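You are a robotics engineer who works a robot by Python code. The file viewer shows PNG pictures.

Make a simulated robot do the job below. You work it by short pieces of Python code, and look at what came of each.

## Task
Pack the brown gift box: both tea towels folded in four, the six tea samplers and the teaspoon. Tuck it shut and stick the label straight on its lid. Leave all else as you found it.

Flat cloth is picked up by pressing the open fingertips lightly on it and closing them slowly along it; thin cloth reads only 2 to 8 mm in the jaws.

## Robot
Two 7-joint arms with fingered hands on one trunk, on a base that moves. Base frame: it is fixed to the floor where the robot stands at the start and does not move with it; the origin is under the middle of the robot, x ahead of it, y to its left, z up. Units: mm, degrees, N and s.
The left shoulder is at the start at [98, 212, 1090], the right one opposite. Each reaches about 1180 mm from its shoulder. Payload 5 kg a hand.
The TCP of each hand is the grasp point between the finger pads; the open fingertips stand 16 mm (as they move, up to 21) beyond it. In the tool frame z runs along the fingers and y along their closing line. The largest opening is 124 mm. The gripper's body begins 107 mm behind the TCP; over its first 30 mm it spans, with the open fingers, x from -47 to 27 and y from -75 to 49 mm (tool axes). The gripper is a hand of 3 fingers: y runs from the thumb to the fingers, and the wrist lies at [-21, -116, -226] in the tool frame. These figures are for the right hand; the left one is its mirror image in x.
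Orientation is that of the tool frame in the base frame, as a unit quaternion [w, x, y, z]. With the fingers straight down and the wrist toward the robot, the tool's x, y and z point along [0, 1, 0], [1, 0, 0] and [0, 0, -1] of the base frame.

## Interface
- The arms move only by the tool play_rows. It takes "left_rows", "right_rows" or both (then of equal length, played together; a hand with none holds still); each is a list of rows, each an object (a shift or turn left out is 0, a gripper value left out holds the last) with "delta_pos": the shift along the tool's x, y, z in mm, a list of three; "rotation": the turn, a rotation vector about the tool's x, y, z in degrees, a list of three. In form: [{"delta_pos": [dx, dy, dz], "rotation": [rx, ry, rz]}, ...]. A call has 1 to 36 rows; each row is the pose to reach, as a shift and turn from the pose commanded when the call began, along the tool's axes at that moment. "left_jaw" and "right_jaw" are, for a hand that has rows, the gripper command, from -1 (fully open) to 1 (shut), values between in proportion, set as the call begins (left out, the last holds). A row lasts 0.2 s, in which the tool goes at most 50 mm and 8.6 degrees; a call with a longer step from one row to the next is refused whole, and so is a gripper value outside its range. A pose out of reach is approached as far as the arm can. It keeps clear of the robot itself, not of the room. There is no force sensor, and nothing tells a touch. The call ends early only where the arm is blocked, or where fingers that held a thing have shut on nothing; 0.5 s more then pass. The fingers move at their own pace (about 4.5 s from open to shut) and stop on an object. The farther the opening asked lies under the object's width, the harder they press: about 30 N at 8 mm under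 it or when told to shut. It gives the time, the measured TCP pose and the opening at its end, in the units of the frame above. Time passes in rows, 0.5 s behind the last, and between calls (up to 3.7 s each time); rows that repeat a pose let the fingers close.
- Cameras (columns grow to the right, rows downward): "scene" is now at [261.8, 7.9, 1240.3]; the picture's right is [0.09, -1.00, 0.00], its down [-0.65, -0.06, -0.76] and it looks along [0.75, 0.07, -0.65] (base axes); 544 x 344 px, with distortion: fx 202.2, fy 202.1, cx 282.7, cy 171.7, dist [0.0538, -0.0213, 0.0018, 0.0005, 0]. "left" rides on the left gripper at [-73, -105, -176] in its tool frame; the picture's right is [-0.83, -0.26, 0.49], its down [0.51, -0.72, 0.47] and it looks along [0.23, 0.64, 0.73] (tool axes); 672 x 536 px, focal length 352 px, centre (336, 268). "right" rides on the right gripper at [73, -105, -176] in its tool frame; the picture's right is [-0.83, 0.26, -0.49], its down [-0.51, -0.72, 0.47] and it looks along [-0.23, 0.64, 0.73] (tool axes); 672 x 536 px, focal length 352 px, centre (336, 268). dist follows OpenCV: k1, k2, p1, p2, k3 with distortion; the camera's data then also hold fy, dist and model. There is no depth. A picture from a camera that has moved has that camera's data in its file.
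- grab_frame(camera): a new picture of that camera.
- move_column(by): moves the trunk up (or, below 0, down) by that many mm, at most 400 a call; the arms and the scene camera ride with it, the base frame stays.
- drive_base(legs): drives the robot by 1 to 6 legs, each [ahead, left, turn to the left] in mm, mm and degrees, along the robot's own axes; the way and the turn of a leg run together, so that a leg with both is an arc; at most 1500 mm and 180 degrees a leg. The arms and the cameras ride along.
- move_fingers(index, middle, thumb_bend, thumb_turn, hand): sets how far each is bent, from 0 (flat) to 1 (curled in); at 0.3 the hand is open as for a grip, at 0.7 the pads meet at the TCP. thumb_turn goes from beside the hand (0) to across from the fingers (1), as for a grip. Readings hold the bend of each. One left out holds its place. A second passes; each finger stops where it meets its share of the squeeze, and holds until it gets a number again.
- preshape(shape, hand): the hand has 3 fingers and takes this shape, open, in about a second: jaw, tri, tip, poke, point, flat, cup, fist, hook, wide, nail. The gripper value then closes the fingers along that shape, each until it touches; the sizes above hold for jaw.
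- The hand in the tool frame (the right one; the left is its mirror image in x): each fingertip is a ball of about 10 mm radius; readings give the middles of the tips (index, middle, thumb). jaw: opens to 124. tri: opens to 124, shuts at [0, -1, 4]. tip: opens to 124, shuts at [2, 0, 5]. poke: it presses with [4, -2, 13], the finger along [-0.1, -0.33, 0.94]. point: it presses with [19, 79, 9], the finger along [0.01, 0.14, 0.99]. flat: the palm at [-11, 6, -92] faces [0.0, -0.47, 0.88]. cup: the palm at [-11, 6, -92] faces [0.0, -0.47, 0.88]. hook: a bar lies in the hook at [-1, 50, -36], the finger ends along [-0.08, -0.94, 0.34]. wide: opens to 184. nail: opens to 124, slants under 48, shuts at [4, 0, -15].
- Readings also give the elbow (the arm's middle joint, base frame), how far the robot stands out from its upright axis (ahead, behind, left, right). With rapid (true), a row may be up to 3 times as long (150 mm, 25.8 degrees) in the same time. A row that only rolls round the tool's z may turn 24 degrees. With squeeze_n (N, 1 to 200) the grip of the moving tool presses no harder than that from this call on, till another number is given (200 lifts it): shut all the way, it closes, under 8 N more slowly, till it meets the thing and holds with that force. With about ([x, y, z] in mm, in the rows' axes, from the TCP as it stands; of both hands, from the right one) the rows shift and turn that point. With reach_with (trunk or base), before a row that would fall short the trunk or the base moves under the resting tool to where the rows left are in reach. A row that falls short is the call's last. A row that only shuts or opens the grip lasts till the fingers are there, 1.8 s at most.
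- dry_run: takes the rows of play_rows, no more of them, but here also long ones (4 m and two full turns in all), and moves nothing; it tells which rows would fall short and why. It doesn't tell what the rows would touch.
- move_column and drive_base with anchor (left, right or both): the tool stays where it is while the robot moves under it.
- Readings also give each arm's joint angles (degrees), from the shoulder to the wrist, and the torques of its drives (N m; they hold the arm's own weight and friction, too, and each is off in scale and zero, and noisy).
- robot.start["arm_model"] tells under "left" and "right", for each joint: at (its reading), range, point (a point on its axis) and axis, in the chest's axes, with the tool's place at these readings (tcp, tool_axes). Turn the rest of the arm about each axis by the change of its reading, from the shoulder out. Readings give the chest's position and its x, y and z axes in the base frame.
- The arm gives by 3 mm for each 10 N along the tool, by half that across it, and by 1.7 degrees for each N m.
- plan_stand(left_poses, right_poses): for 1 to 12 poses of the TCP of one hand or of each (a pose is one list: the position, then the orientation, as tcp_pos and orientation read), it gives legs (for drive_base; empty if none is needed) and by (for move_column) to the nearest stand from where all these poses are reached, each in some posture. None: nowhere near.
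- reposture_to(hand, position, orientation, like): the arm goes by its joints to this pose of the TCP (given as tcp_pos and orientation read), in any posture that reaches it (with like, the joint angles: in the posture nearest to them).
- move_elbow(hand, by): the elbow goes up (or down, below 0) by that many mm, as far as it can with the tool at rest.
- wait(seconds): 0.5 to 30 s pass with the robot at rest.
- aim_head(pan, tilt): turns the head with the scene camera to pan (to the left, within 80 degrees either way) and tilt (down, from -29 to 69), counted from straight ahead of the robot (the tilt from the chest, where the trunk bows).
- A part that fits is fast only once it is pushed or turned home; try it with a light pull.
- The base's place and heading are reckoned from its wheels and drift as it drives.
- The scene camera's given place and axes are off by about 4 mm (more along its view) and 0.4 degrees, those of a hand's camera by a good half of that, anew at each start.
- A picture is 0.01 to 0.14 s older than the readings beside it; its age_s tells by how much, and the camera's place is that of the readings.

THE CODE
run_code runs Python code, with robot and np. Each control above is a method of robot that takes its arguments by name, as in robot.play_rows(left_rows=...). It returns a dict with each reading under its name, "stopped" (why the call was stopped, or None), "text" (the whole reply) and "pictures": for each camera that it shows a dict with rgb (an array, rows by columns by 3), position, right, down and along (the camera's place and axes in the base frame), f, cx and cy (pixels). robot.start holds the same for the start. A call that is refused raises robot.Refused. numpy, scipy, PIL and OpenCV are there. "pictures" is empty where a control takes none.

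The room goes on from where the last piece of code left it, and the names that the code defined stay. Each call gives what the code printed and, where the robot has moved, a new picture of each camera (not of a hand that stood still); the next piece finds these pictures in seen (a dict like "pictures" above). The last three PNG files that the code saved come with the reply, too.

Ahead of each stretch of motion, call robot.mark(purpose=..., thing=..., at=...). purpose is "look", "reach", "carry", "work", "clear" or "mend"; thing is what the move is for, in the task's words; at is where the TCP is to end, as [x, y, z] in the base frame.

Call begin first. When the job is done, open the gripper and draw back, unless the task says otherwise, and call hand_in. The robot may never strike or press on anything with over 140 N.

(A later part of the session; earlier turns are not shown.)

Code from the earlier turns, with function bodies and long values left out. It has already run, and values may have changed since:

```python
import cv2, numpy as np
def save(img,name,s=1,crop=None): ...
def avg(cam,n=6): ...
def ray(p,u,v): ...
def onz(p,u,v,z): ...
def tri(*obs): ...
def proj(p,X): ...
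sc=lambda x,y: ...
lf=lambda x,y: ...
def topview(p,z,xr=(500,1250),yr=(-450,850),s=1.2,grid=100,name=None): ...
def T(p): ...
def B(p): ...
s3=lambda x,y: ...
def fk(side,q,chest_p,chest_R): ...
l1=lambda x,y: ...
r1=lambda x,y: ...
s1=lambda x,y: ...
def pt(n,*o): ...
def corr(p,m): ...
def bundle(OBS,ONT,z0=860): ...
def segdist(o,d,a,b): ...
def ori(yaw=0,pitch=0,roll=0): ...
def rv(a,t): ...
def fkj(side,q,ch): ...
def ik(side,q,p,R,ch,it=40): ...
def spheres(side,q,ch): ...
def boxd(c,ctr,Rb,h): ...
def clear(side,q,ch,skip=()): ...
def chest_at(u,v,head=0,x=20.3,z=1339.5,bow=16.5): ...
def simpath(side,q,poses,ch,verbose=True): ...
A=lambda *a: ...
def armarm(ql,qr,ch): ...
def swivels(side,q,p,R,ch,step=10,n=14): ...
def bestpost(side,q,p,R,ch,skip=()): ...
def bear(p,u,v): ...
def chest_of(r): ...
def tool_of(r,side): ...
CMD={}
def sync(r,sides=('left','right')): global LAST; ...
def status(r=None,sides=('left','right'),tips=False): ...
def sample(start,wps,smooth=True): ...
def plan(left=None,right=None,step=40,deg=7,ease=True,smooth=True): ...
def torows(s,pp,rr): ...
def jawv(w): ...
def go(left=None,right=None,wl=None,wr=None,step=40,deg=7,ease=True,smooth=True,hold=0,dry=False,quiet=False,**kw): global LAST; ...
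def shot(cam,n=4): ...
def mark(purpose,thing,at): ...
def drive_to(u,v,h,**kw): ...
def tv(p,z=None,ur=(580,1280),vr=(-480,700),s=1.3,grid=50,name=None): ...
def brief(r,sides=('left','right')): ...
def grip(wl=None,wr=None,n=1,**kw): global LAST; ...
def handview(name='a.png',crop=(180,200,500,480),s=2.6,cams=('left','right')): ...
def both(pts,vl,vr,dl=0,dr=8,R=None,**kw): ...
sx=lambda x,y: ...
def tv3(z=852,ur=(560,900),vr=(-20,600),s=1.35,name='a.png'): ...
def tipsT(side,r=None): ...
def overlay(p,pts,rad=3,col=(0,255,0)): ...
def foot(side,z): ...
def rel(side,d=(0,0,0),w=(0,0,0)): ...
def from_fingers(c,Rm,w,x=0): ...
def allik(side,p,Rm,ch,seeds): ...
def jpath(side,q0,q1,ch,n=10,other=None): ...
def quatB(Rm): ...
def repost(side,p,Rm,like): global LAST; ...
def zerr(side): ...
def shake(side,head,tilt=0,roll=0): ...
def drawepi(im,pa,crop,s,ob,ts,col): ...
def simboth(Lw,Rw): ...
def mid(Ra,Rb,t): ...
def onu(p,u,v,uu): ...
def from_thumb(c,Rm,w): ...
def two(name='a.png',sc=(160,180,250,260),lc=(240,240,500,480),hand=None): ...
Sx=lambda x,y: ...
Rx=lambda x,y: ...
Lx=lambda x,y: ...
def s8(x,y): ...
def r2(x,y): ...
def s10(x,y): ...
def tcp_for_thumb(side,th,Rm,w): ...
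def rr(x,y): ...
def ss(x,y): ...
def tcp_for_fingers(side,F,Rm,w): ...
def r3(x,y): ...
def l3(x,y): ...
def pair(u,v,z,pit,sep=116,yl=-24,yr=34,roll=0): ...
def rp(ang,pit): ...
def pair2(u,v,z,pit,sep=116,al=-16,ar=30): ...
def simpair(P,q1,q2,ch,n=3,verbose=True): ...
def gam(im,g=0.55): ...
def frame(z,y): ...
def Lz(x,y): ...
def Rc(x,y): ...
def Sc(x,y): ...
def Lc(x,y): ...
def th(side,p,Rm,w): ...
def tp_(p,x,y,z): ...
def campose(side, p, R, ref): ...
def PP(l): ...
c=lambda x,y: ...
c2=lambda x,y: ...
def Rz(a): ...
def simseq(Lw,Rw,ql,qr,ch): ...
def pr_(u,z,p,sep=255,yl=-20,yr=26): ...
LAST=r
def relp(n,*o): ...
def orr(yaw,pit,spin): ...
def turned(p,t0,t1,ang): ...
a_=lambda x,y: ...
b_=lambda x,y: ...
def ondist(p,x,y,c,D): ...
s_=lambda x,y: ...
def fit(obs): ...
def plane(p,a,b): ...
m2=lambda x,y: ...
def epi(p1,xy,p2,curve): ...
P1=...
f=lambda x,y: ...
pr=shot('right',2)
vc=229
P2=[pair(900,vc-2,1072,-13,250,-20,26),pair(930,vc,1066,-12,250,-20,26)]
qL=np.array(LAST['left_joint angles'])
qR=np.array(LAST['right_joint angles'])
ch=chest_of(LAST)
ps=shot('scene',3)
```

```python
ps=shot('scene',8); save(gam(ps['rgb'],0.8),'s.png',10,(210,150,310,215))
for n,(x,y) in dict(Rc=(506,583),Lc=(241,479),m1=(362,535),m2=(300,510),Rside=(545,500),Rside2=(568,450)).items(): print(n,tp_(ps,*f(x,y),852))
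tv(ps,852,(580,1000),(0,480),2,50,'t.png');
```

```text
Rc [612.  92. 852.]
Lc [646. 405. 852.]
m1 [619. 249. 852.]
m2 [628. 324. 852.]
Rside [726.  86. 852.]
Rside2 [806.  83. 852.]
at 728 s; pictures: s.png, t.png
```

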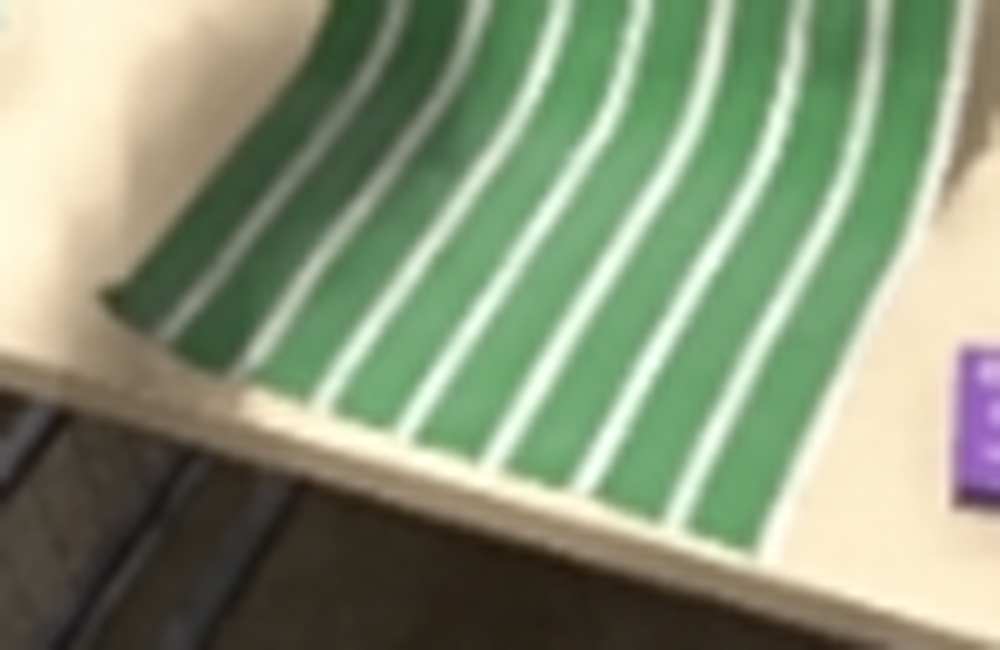

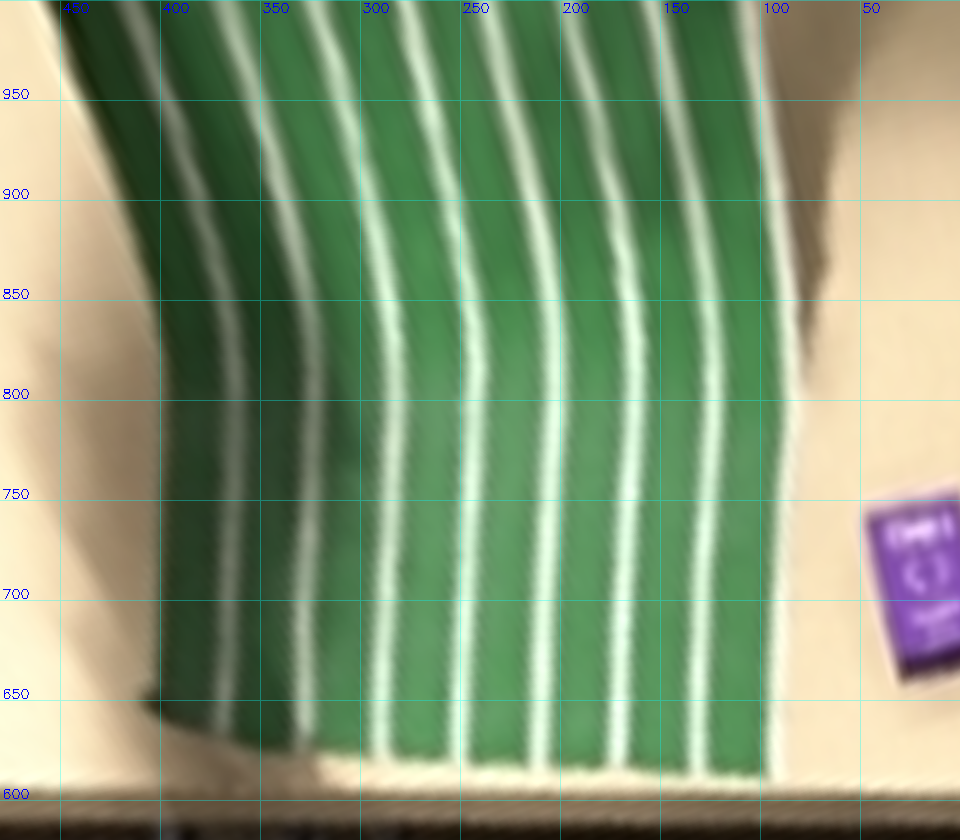

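```python
def pairs(u,v,z,pit,du,sep=250,yl=-20,yr=22):
    a,b=pair(u,v,z,pit,sep,yl,yr); return (a[0]+A(du/2,0,0),a[1]),(b[0]-A(du/2,0,0),b[1])
P3=[pairs(850,230,1052,3,2),pairs(750,233,1015,22,6,yl=-18,yr=20),pairs(685,236,955,38,9,yl=-14,yr=14),pairs(650,238,900,45,11,yl=-12,yr=10),pairs(641,238,880,45,11,yl=-12,yr=10)]
qL=np.array(LAST['left_joint angles']); qR=np.array(LAST['right_joint angles']); ch=chest_of(LAST)
q1,q2=simpair(P3,qL,qR,ch,n=3)
print(clear('left',q1,ch),clear('right',q2,ch))
```

```text
[ 850.  230. 1052.] err 0 gap 117 L [ 75  40 -43  75  65 -67  -9] R [ 123   18 -123   85   67  -43   72] {}
[ 750.  233. 1015.] err 0 gap 146 L [ 51  55 -33 100  63 -42   0] R [ 119   21 -125  109   22  -61  112] {}
[685. 236. 955.] err 0 gap 144 L [ 26  57 -22 107  46 -17  10] R [ 107   16 -128  114    0  -89  126] {}
[650. 238. 900.] err 0 gap 125 L [ 15  52 -16 106  40  -4   9] R [  99   10 -132  111   -7 -102  130] {'table': (63, 'lthumb')}
[641. 238. 880.] err 0 gap 125 L [ 13  51 -16 105  39  -2   8] R [  97    9 -133  109   -8 -103  131] {'table': (52, 'lthumb')}
{'table': (52, 'thumb'), 'fence': (139, 'elbow'), 'disp': (393, 'knuckle')} {'table': (61, 'thumb'), 'sign': (137, 'knuckle'), 'bfront': (311, 'knuckle')}
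at 728 s; pictures: none, as the robot has not moved
```

```python
P3=[pairs(850,230,1052,2,2,yr=25),pairs(750,233,1015,18,6,yl=-18,yr=23),pairs(686,236,956,32,9,yl=-14,yr=20),pairs(652,238,902,38,11,yl=-12,yr=18),pairs(643,238,881,38,11,yl=-12,yr=18)]
q1,q2=simpair(P3,qL,qR,ch,n=3)
mark('work','green tea towel',A(643,238,881))
r=go(left=[a for a,b in P3],right=[b for a,b in P3],step=20,deg=6)
ps=shot('scene',3); save(ps['rgb'],'s.png',4,(160,60,380,240))
```

```text
[ 850.  230. 1052.] err 0 gap 118 L [ 76  40 -43  75  65 -68  -9] R [ 122   18 -122   85   70  -42   66] {}
[ 750.  233. 1015.] err 0 gap 149 L [ 54  54 -35  99  63 -47   0] R [ 119   23 -123  108   27  -56  105] {}
[686. 236. 956.] err 0 gap 160 L [ 31  59 -25 107  48 -23  12] R [ 108   21 -125  115    2  -78  119] {}
[652. 238. 902.] err 0 gap 151 L [ 18  54 -18 107  38 -13  14] R [ 100   17 -129  114   -8  -88  124] {}
[643. 238. 881.] err 0 gap 151 L [ 16  54 -18 106  37 -11  13] R [  98   16 -130  113  -10  -89  125] {'table': (59, 'lthumb')}
t 732.7 stopped None base [33.2, -71.4, 20.5] chest [  38.6  -75.9 1340.2]
left tcp [647.5 363.1 881.1] err [-1.   0.1  0.1] [ 0.2  0.1 -0.1] w 0.0 elb [  -3.7  518.  1046. ] q [ 17.  54. -19. 106.  37. -11.  14.] {'fence': (121, 'elbow'), 'disp': (383, 'knuckle'), 'sign': (396, 'knuckle')}
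right tcp [636.1 112.9 881.5] err [-1.4 -0.1  0.5] [-0.   0.1  0.2] w 0.0 elb [ 554.8 -333.3 1220.2] q [  95.   19. -125.  113.  -12.  -88.  120.] {'sign': (131, 'knuckle'), 'bfront': (300, 'knuckle'), 'bleft': (300, 'knuckle')}
at 733 s; pictures: scene, right, left, s.png
```

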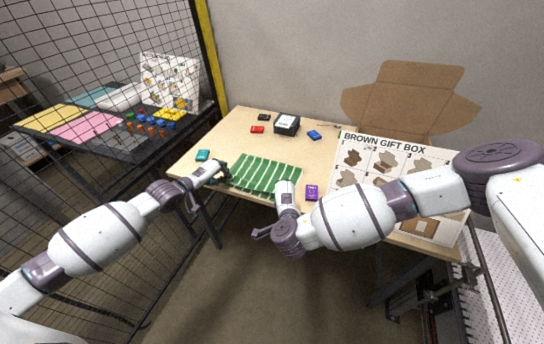

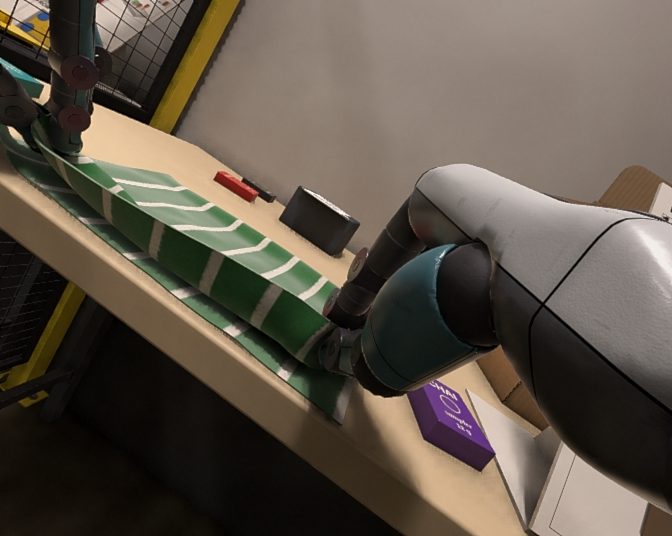

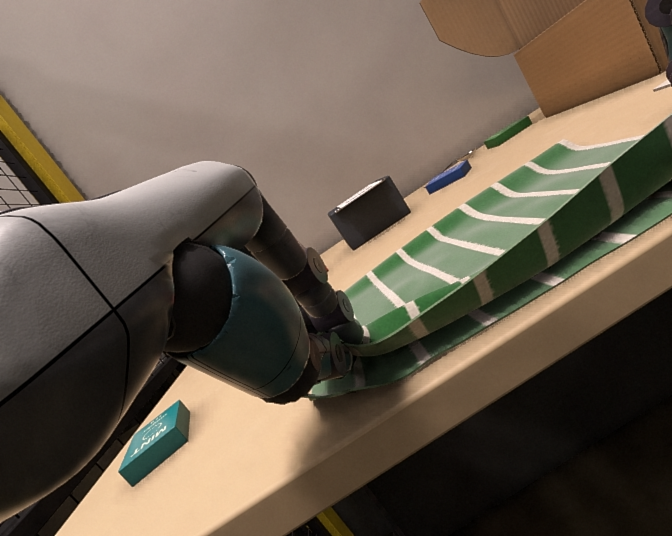

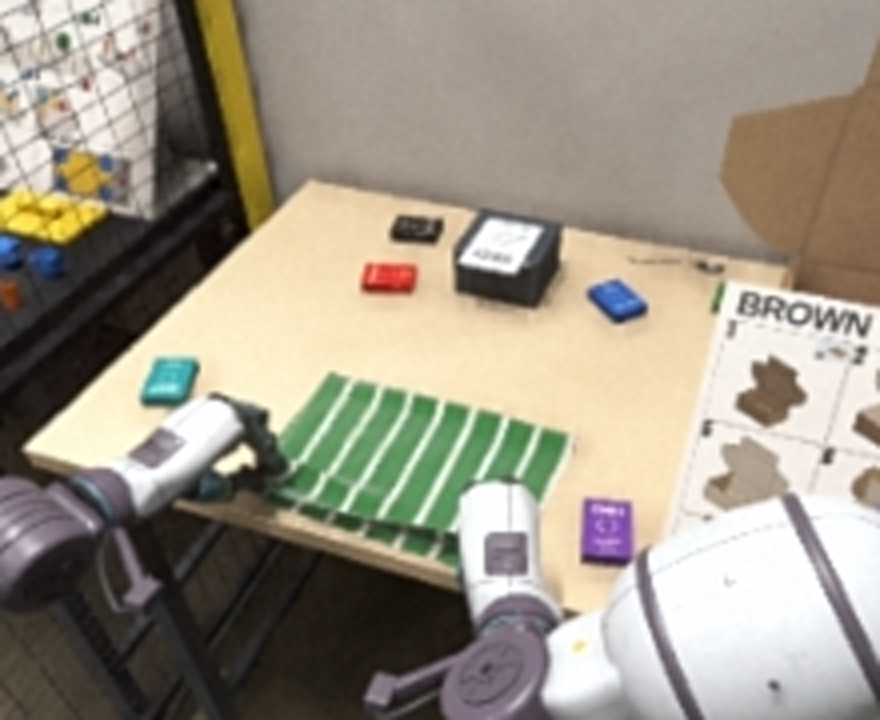

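```python
pl=shot('left',3); pr=shot('right',3)
save(gam(pr['rgb'],0.6),'r.png',3,(0,90,380,440)); save(gam(pl['rgb'],0.6),'l.png',3,(290,100,672,420))
```

```text
at 733 s; pictures: r.png, l.png
```

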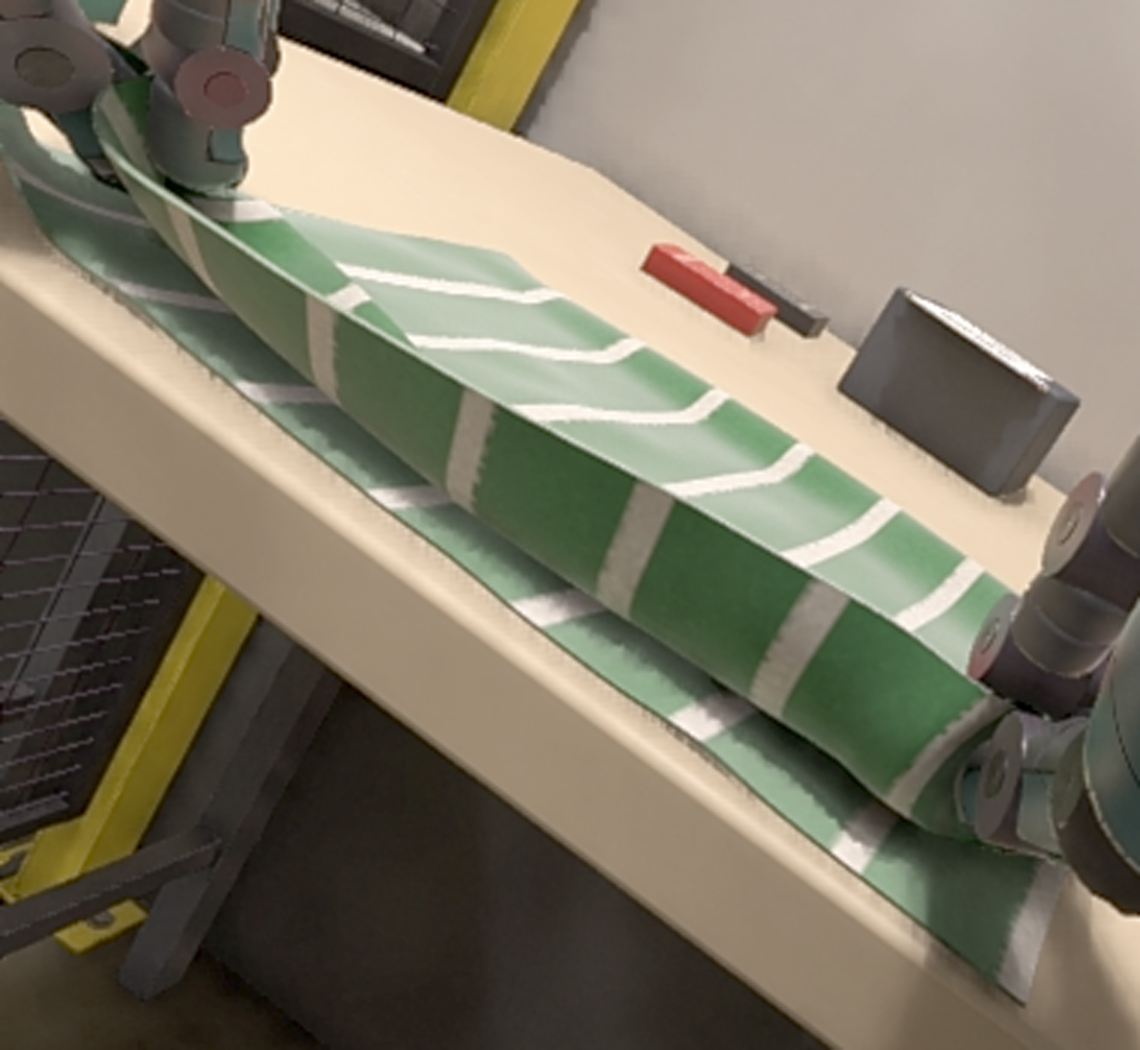

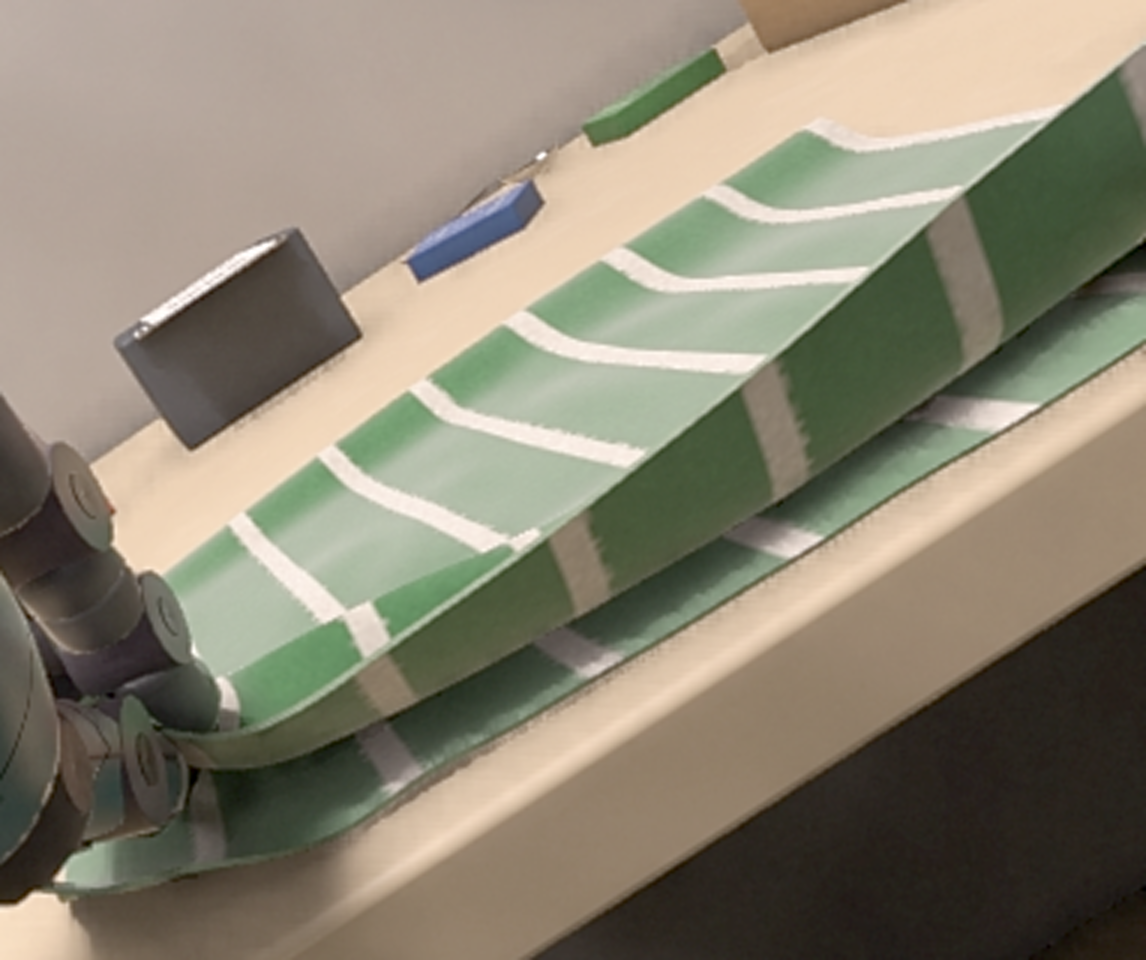

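```python
fr=lambda x,y:(0+(x+.5)/3-.5,90+(y+.5)/3-.5); fl=lambda x,y:(290+(x+.5)/3-.5,100+(y+.5)/3-.5)
lowR={2:(120,288),3:(243,392),4:(383,500),5:(528,615)}; lowL={2:(403,785),3:(603,665),4:(805,550),5:(1015,418)}
topR={2:(175,205),3:(320,297),4:(480,395),5:(655,487),6:(828,590)}; topL={2:(372,668),3:(568,520),4:(758,370),5:(945,208),6:(1135,60)}
for k in lowR: pt('low%d'%k,(pr,*fr(*lowR[k])),(pl,*fl(*lowL[k])))
for k in topR: pt('top%d'%k,(pr,*fr(*topR[k])),(pl,*fl(*topL[k])))
for k,(x,y) in {6:(685,728),7:(848,862),8:(1015,995)}.items(): print(k,tp_(pr,*fr(x,y),853))
foldR={1:(552,293),2:(632,343),3:(717,395),4:(803,450),5:(890,505),6:(970,565)}; foldL={1:(237,518),2:(328,450),3:(422,383),4:(518,315),5:(615,252),6:(712,188)}
for k in foldR: pt('fold%d'%k,(pr,*fr(*foldR[k])),(pl,*fl(*foldL[k])))
```

```text
low2 [621.2 324.9 854.6] [0.7, 0.7]
low3 [616.5 285.  855. ] [1.1, 1.1]
low4 [614.6 246.3 854.2] [0.4, 0.4]
low5 [611.7 206.9 854.7] [0.7, 0.7]
top2 [618.2 318.5 877.9] [0.4, 0.4]
top3 [615.  278.1 881.7] [0.8, 0.8]
top4 [614.9 238.9 885. ] [1.2, 1.2]
top5 [615.4 199.5 890.2] [1.2, 1.2]
top6 [616.5 160.7 893.1] [1.1, 1.1]
6 [614. 169. 853.]
7 [610. 128. 853.]
8 [607.  90. 853.]
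fold1 [749.5 317.2 877.7] [2.8, 2.8]
fold2 [747.9 284.4 879.8] [2.9, 2.9]
fold3 [747.8 251.3 881.4] [2.4, 2.4]
fold4 [747.3 217.8 882.7] [2.2, 2.2]
fold5 [747.5 184.9 883.2] [1.2, 1.2]
fold6 [745.4 153.2 883.1] [1.7, 1.7]
at 733 s; pictures: none, as the robot has not moved
```

```python
RL=CMD['left'][1]; RR=CMD['right'][1]
thL=CMD['left'][0]+RL@np.array([0,-11.3,4.2]); thR=CMD['right'][0]+RR@np.array([0,-11.3,4.2])
print(thL,thR)
thL=thL+A(5,7,-2); thR=thR+A(7,7,-3)
go(left=[th('left',thL,RL,0)],right=[th('right',thR,RR,0)],step=6,quiet=True)
mark('clear','green tea towel',A(560,240,900))
go(left=[th('left',thL,RL,28)],right=[th('right',thR,RR,28)],wl=28,wr=28,step=3.0,ease=False,quiet=True)
go(left=[th('left',thL+A(-42,6,0),RL,28),th('left',thL+A(-66,8,22),RL,28)],right=[th('right',thR+A(-42,-6,0),RR,28),th('right',thR+A(-66,-8,22),RR,28)],step=14)
ps=shot('scene',3); save(ps['rgb'],'s.png',4,(160,60,380,240))
```

```text
[642.3 364.3 870.7] [631.5 111.  870.7]
t 737.2 stopped None base [33.2, -71.4, 20.5] chest [  38.5  -76.1 1340.6]
left tcp [598.3 375.5 909.8] err [-0.  -0.2  0.2] [ 0.1  0.  -0.2] w 30.1 elb [ -52.   532.2 1076. ] q [  6.  58. -10. 113.  37. -11.  17.] {'fence': (108, 'elbow'), 'sign': (420, 'knuckle'), 'disp': (436, 'knuckle')}
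right tcp [587.3 115.6 908.4] err [-1.6  0.2 -0.2] [ 0.1 -0.   0.2] w 30.1 elb [ 555.3 -325.1 1220.8] q [  95.   18. -124.  120.  -12.  -95.  118.] {'sign': (164, 'elbow'), 'bfront': (317, 'elbow'), 'bright': (322, 'elbow')}
at 737 s; pictures: scene, right, left, s.png
```

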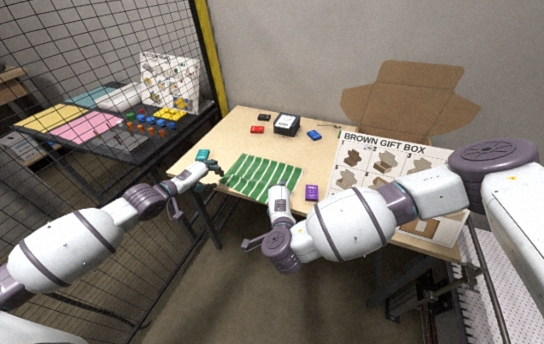

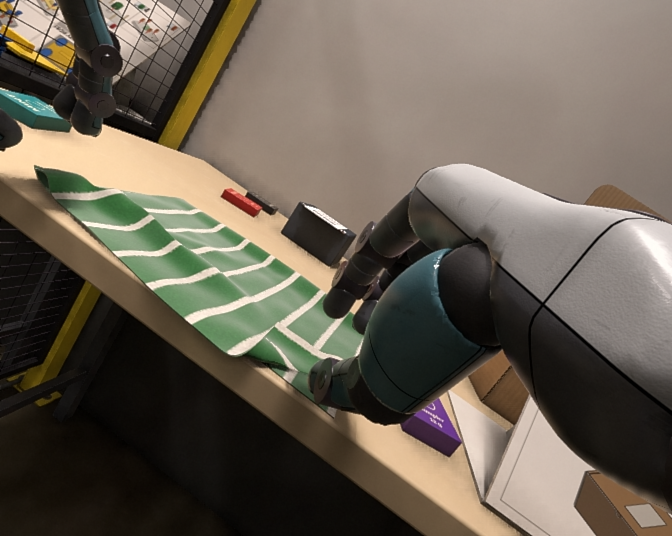

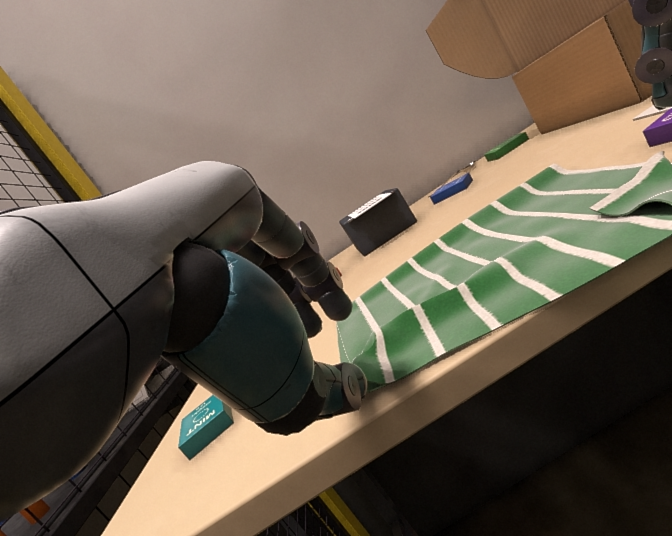

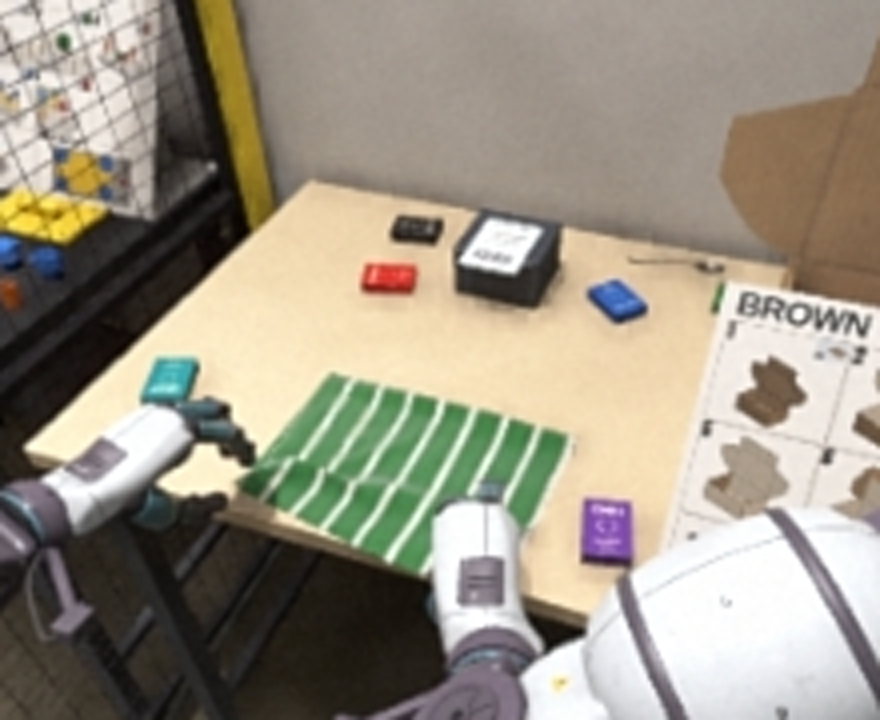

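```python
pl=shot('left',3); pr=shot('right',3)
save(gam(pr['rgb'],0.6),'r.png',3,(10,130,400,440)); save(gam(pl['rgb'],0.6),'l.png',3,(310,110,672,420))
```

```text
at 737 s; pictures: r.png, l.png
```

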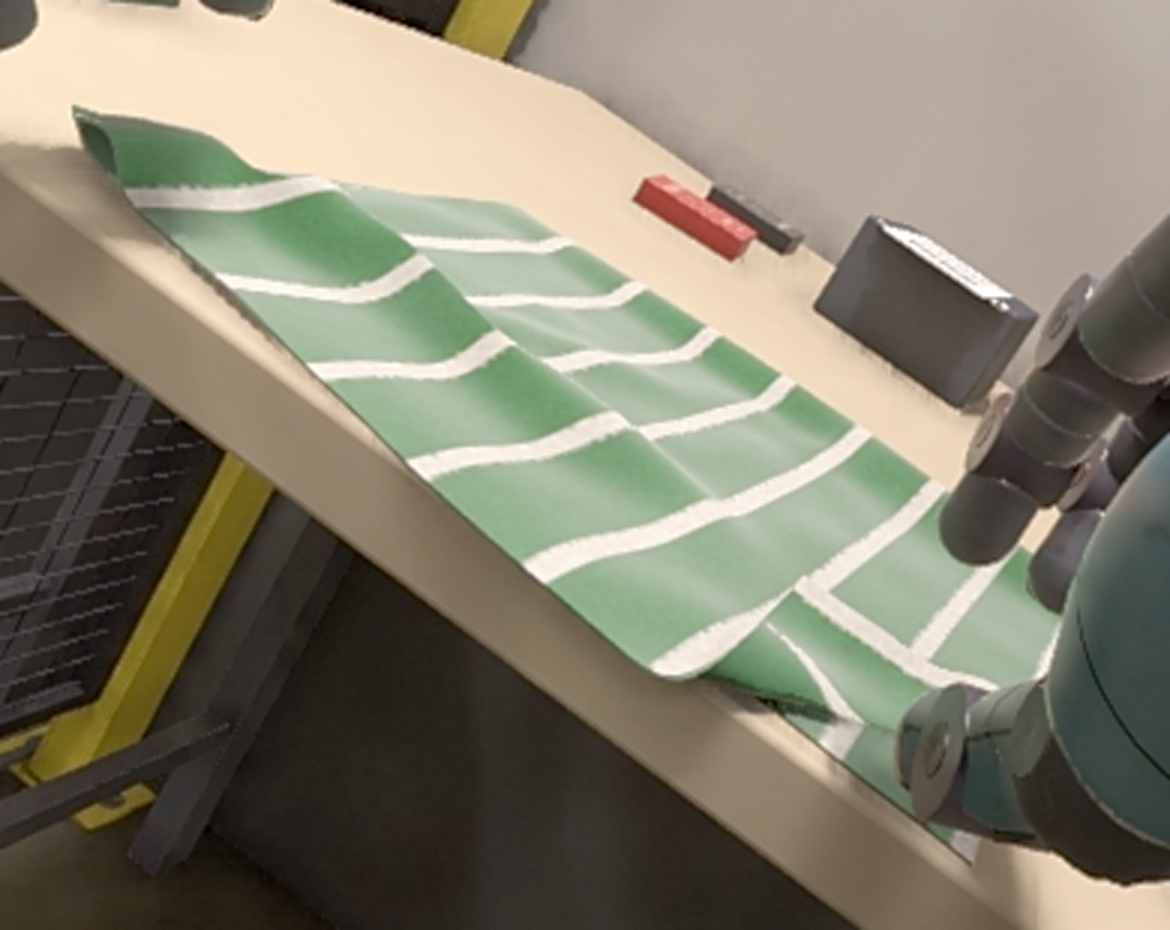

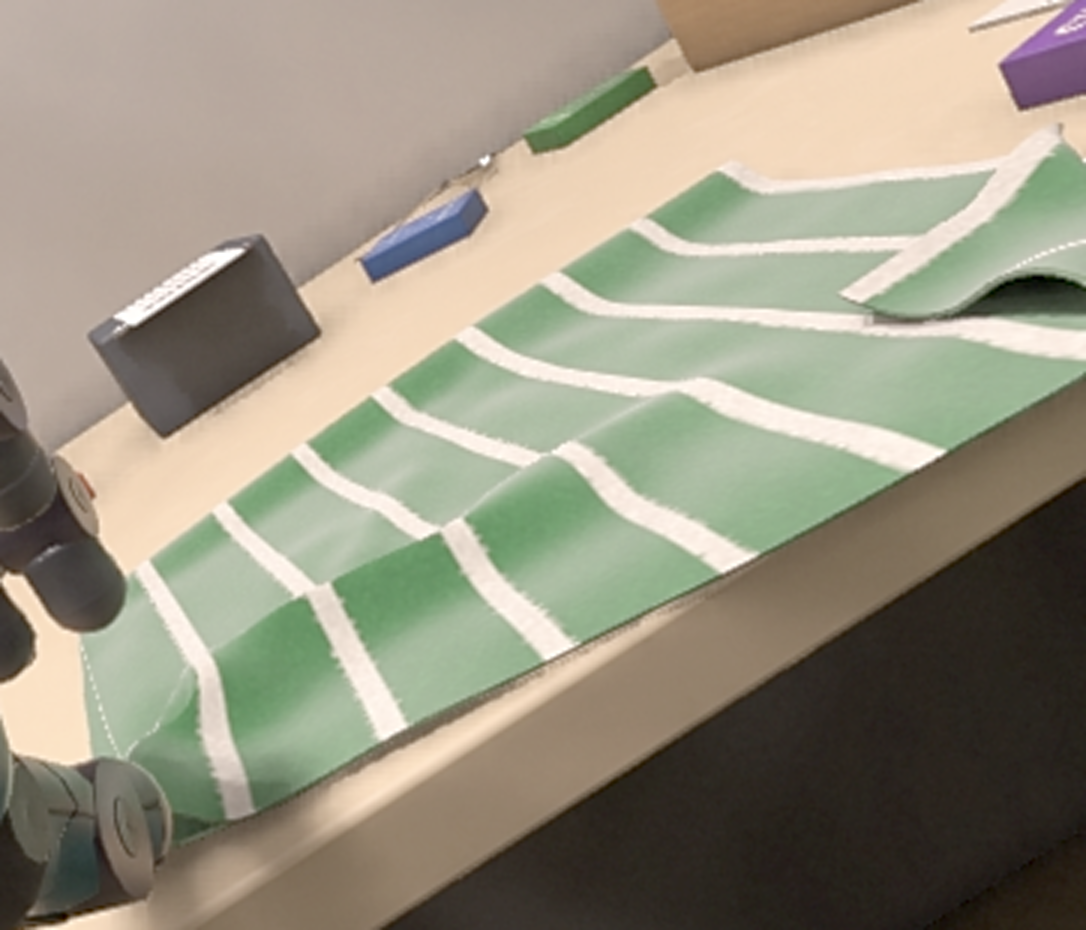

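```python
fr=lambda x,y:(10+(x+.5)/3-.5,130+(y+.5)/3-.5); fl=lambda x,y:(310+(x+.5)/3-.5,110+(y+.5)/3-.5)
pt('tip',(pr,*fr(803,580)),(pl,*fl(843,296)))
pt('ridge3',(pr,*fr(505,335)),(pl,*fl(455,522)))
pt('ridge2',(pr,*fr(425,258)),(pl,*fl(322,588)))
for k,a,b in [(2,(218,278),(388,735)),(3,(315,370),(560,652)),(4,(418,470),(740,563)),(5,(535,573),(925,460))]: pt('hem%d'%k,(pr,*fr(*a)),(pl,*fl(*b)))
print('s6 end',tp_(pr,*fr(660,672),858),'low s7',tp_(pr,*fr(830,750),853),'low corner',tp_(pr,*fr(970,862),853))
print('edge loop',tp_(pl,*fl(1058,130),872),tp_(pl,*fl(1000,162),855))
```

```text
tip [655.5 163.2 865. ] [0.9, 0.9]
ridge3 [659.  276.1 870.8] [0.5, 0.5]
ridge2 [666.  313.5 872.9] [0.4, 0.4]
hem2 [612.7 324.7 857.5] [0.9, 0.9]
hem3 [605.4 285.3 856.5] [0.5, 0.5]
hem4 [598.8 246.2 855.2] [0.6, 0.6]
hem5 [593.2 207.  855.3] [0.7, 0.7]
s6 end [585. 169. 858.] low s7 [610. 129. 853.] low corner [606.  88. 853.]
edge loop [654.  98. 872.] [697.  76. 855.]
at 737 s; pictures: none, as the robot has not moved
```

```python
Lw=PP([(660,380,965,-30,25),(760,335,990,-58,8),(812,285,985,-74,0),(820,260,980,-80,0),(822,215,975,-80,0),(822,190,965,-80,0)])
Rw=PP([(612,138,935,42,22),(660,175,915,70,6),(676,186,886,82,0),(668,178,872.5,82,0),(592,96,872.5,82,0),(590,84,905,82,0)])
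qL=np.array(LAST['left_joint angles']); qR=np.array(LAST['right_joint angles']); ch=chest_of(LAST)
q1,q2=simpair(list(zip(Lw,Rw)),qL,qR,ch,n=3)
```

```text
[636. 259. 950.] err 0 gap 199 L [ 64  74 -66 102 110 -18 -39] R [ 109   24 -126  118    3  -55  109] {'fence': (33, 'lelbow')}
[710. 255. 952.] err 0 gap 123 L [ 81  51 -66  76 110 -60 -55] R [ 123   10 -140   97   21   -9   94] {'fence': (53, 'lelbow')}
[744. 236. 936.] err 0 gap 110 L [ 88  37 -70  61 107 -74 -67] R [ 122    2 -145   86   -3    8  114] {}
[744. 219. 926.] err 0 gap 112 L [ 89  34 -70  57 108 -77 -73] R [ 121    3 -145   87   -4    6  113] {}
[707. 156. 924.] err 0 gap 142 L [ 88  32 -71  60 106 -74 -69] R [ 124   12 -146  105    4   -4  100] {}
[706. 137. 935.] err 0 gap 183 L [ 88  31 -72  61 106 -73 -67] R [ 128   14 -146  108   15   -3   90] {}
at 737 s; pictures: none, as the robot has not moved
```

```python
Lw=PP([(665,345,955,-16,14),(765,305,980,-45,3),(808,275,982,-70,0),(820,255,978,-80,0),(822,215,972,-80,0),(822,190,965,-80,0)])
q1,q2=simpair(list(zip(Lw,Rw)),qL,qR,ch,n=4)
mark('work','green tea towel',A(592,96,872))
```

```text
[638. 242. 945.] err 0 gap 165 L [ 42  60 -33 109  55 -45  11] R [ 109   24 -126  118    3  -55  109] {}
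[712. 240. 948.] err 0 gap 103 L [ 67  45 -44  84  81 -66 -31] R [ 123   10 -140   97   21   -9   94] {}
[742. 230. 934.] err 0 gap 102 L [ 77  34 -48  65  89 -81 -60] R [ 122    2 -145   86    3    8  108] {}
[744. 216. 925.] err 0 gap 105 L [ 80  29 -50  57  91 -86 -71] R [ 121    3 -145   87    3    6  107] {}
[707. 156. 922.] err 0 gap 133 L [ 79  27 -50  59  90 -84 -68] R [ 124   12 -146  105    4   -4  100] {}
[706. 137. 935.] err 0 gap 184 L [ 78  26 -51  61  89 -83 -66] R [ 128   14 -146  108   13   -3   91] {}
at 737 s; pictures: none, as the robot has not moved
```

```python
r=go(left=Lw,right=Rw,wr=0,wl=36,step=20,deg=7)
ps=shot('scene',3); save(ps['rgb'],'s.png',4,(160,60,380,240))
```

```text
t 742.5 stopped None base [33.2, -71.4, 20.5] chest [  38.3  -76.2 1340.6]
left tcp [821.4 189.7 964.8] err [-0.6 -0.3 -0.2] [0.2 0.2 0.1] w 36.6 elb [ 388.9  381.2 1143.9] q [ 78.  26. -49.  61.  88. -84. -66.] {'sign': (193, 'knuckle'), 'disp': (193, 'knuckle'), 'bfront': (247, 'knuckle')}
right tcp [588.4  84.  904.9] err [-1.6 -0.  -0.1] [ 0.3 -0.1 -0.1] w 0.0 elb [ 549.  -305.5 1477.9] q [ 128.   14. -146.  109.   11.   -4.   94.] {'sign': (108, 'wrist'), 'bfront': (271, 'wrist'), 'bleft': (271, 'wrist')}
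at 742 s; pictures: scene, right, left, s.png
```

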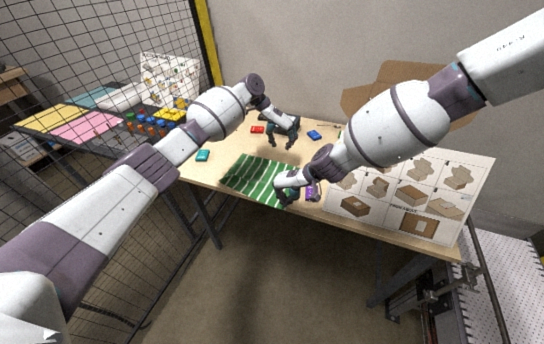

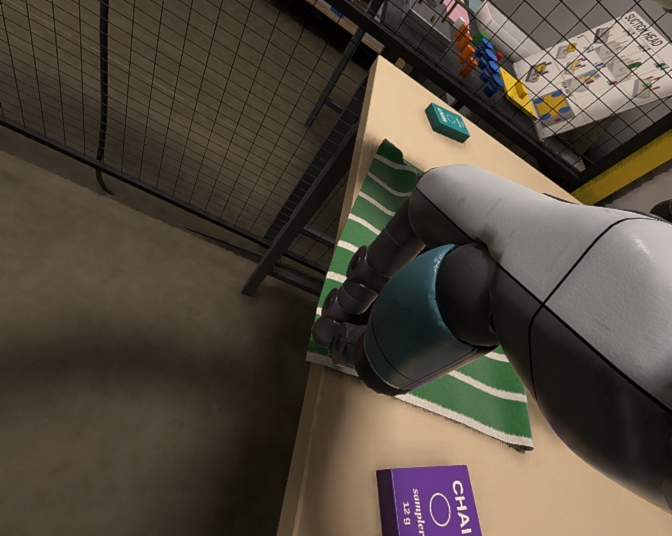

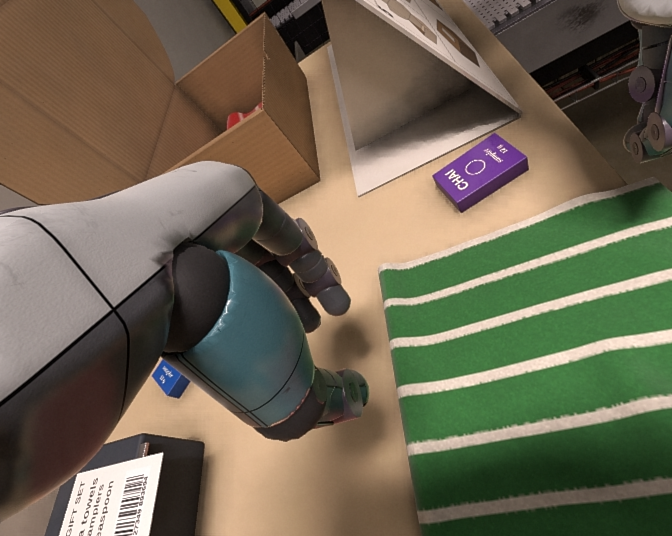

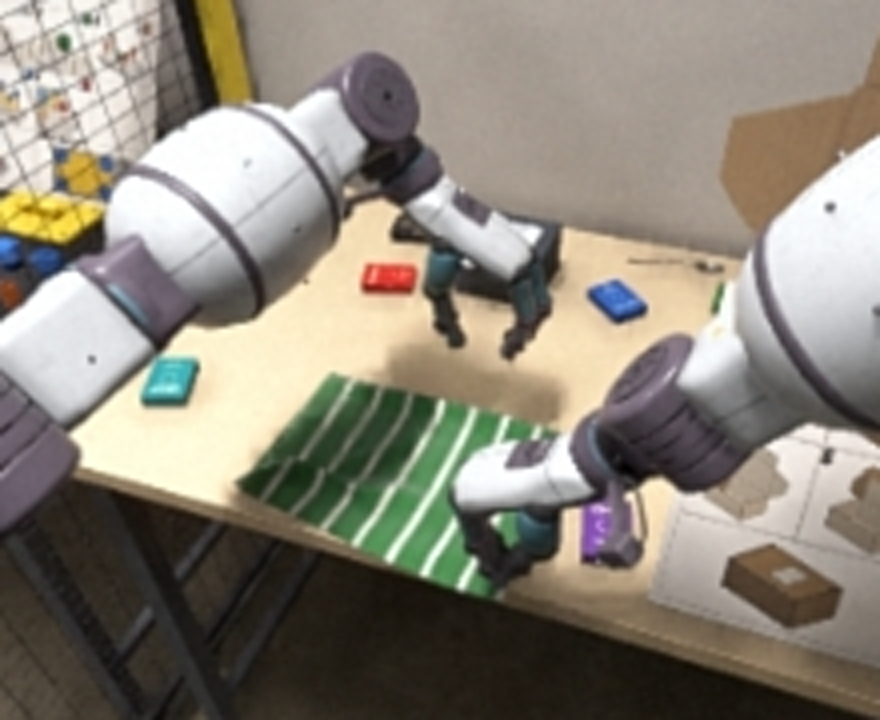

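```python
pl=shot('left',3); pr=shot('right',3)
tv(pl,856,(560,880),(30,330),3,20,'l.png'); tv(pr,856,(560,880),(30,430),2.6,20,'r.png'); tv(ps,856,(560,900),(30,450),2.4,20,'t.png');
```

```text
at 742 s; pictures: l.png, r.png, t.png
```

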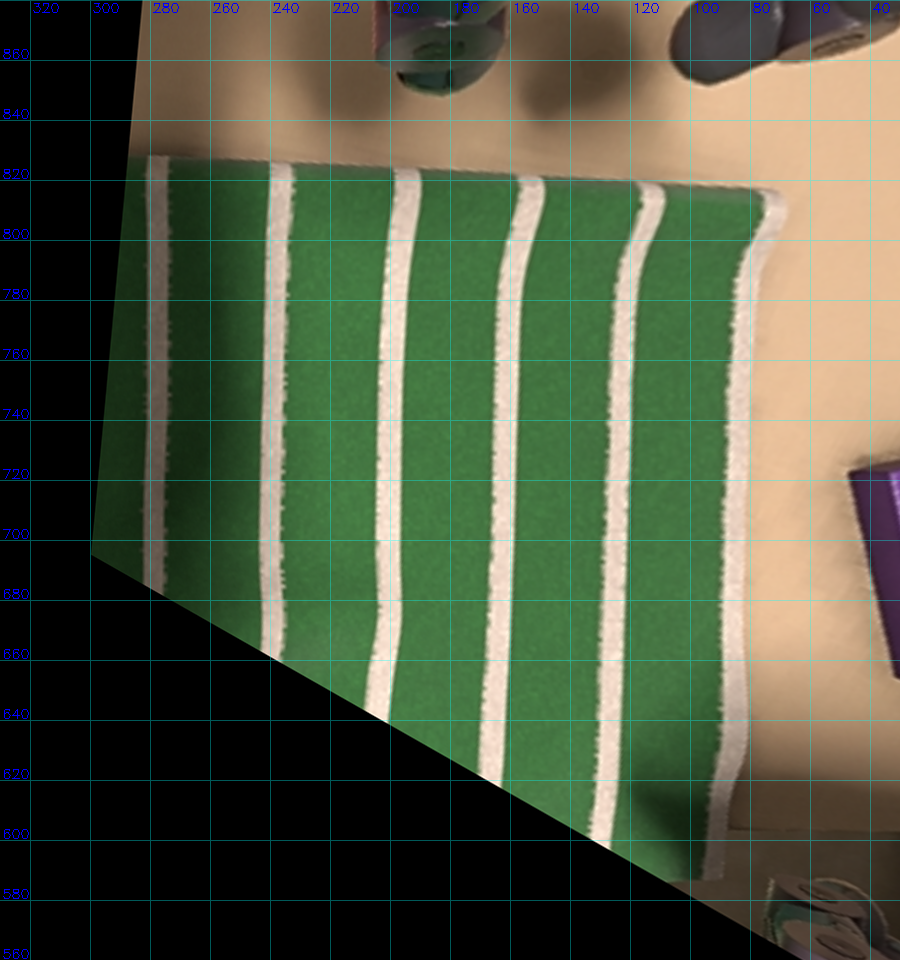

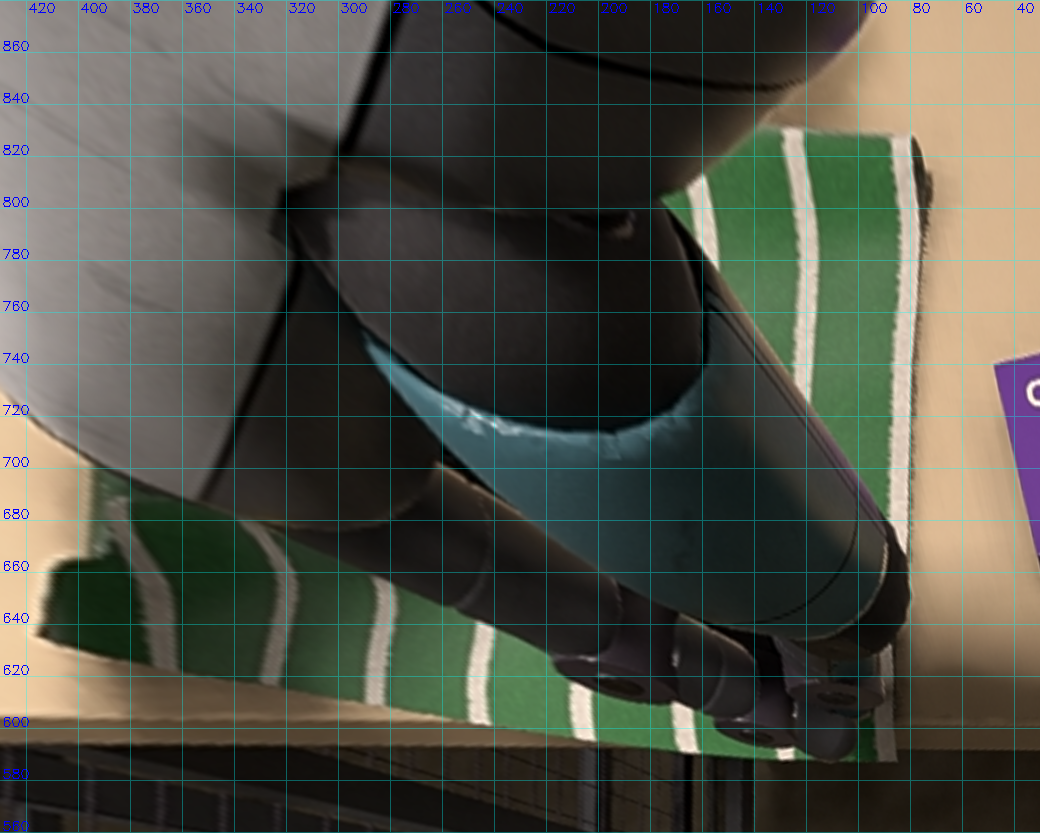

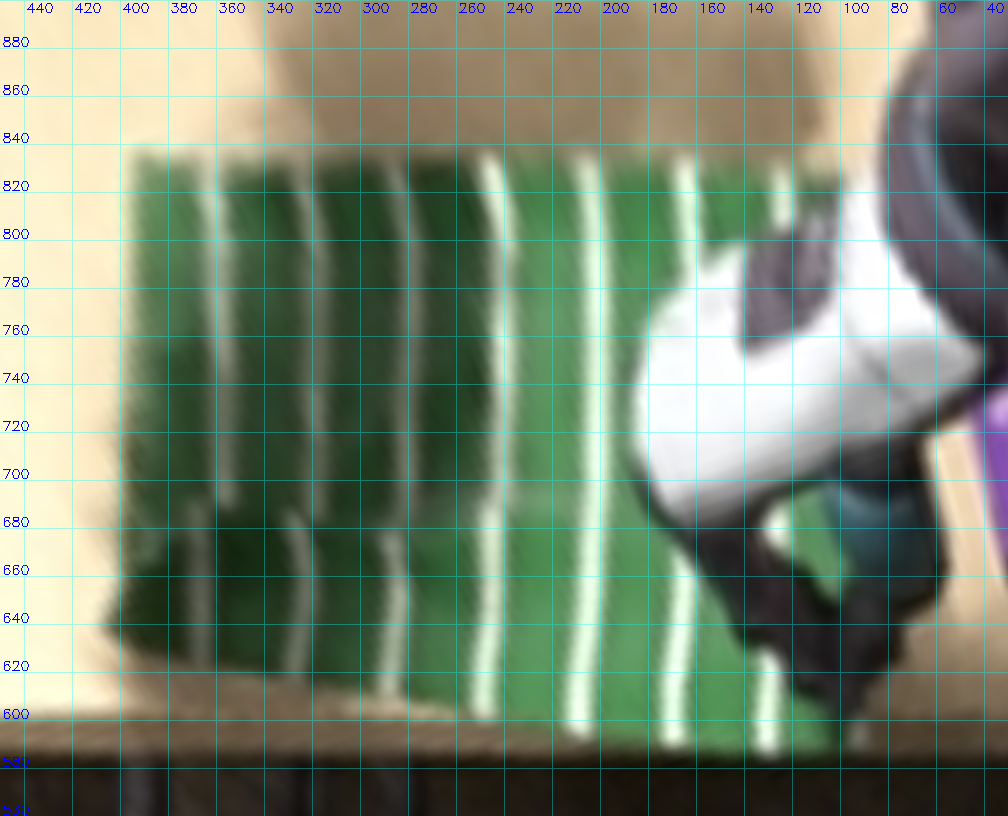

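```python
W=36; h=W/2+11
uL,uR=790,640; eL,eR=79.5,85.5   # right edge at the two pinches
vL=eL+8+h; vR=eR+8+h
def two(dv,z,yl=-84,yr=84,du=0): return (A(uL+du,vL+dv,z),ori(yl,0)),(A(uR+du,vR+dv,z),ori(yr,0))
App=[((A(802,vL+30,925),ori(-82,0)),(A(618,vR-16,908),ori(83,0))),two(0,886),two(0,865)]
Turn=[two(W/2,865),two(W/2+14,908),two(W/2+58,950,du=2),two(W/2+108,960,du=4),two(W/2+160,936,du=6),two(W/2+198,888,du=8)]
qL=np.array(LAST['left_joint angles']); qR=np.array(LAST['right_joint angles']); ch=chest_of(LAST)
q1,q2=simpair(App+Turn,qL,qR,ch,n=2); print(vL,vR)
```

```text
[710. 126. 916.] err 0 gap 118 L [ 74  25 -50  65  87 -81 -65] R [ 127   11 -146  103    2    1  104] {}
[715. 120. 886.] err 0 gap 69 L [ 72  23 -52  65  86 -79 -66] R [ 124    9 -145   97    1    4  104] {}
[715. 120. 865.] err 0 gap 69 L [ 71  23 -52  64  85 -77 -67] R [ 122    9 -145   95    1    3  103] {'table': (68, 'lknuckle'), 'sign': (67, 'rfore')}
[715. 138. 865.] err 0 gap 69 L [ 71  24 -52  63  86 -78 -69] R [ 121    7 -145   94    1    3  104] {'table': (68, 'lknuckle')}
[715. 152. 908.] err 0 gap 69 L [ 73  26 -51  66  87 -81 -67] R [ 126    6 -145   95    3    5  106] {}
[717. 196. 950.] err 0 gap 69 L [ 75  28 -49  66  89 -84 -68] R [ 130    1 -145   93    6    8  109] {}
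[719. 246. 960.] err 0 gap 61 L [ 76  30 -48  62  91 -87 -72] R [ 130   -5 -145   88    8   10  112] {}
[721. 298. 936.] err 0 gap 56 L [ 76  31 -48  56  91 -88 -79] R [ 127  -11 -145   80    9   11  114] {}
[723. 336. 888.] err 0 gap 53 L [ 76  30 -48  47  91 -87 -87] R [ 120  -15 -146   71    5   12  118] {}
116.5 122.5
at 742 s; pictures: none, as the robot has not moved
```

```python
go(left=[a for a,b in App+Turn],right=[b for a,b in App+Turn],dry=True)
mark('reach','green tea towel',A(uR,vR,865))
r=go(left=[a for a,b in App],right=[b for a,b in App],wl=W,wr=W,step=14,deg=6)
print(tipsT('left'),tipsT('right'))
pl=shot('left',2); pr=shot('right',2)
save(gam(pl['rgb'],0.7),'l.png',3,(230,220,520,500)); save(gam(pr['rgb'],0.7),'r.png',3,(180,220,470,500))
```

```text
12 rows: every row is in reach
t 745.2 stopped None base [33.2, -71.4, 20.5] chest [  36.2  -76.9 1341.4]
left tcp [789.2 115.9 868.4] err [-0.8 -0.6  3.4] [-0.  -0.1  0.3] w 37.0 elb [ 372.3  354.9 1090.9] q [ 71.  23. -52.  64.  85. -77. -67.] {'sign': (132, 'knuckle'), 'bfront': (173, 'knuckle'), 'bleft': (173, 'knuckle')}
right tcp [639.  122.8 867.5] err [-1.   0.3  2.5] [0.2 0.1 0. ] w 36.2 elb [ 559.2 -260.7 1435. ] q [ 122.    9. -146.   95.   11.    4.   93.] {'sign': (68, 'fore'), 'bfront': (227, 'fore'), 'bleft': (227, 'fore')}
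[[782.9  87.7 863.3]
 [806.8  89.5 864.1]
 [786.3 144.6 865.9]] [[633.9 150.4 862.8]
 [657.9 149.1 862.6]
 [635.6  93.6 864.4]]
at 745 s; pictures: scene, right, left, l.png, r.png
```

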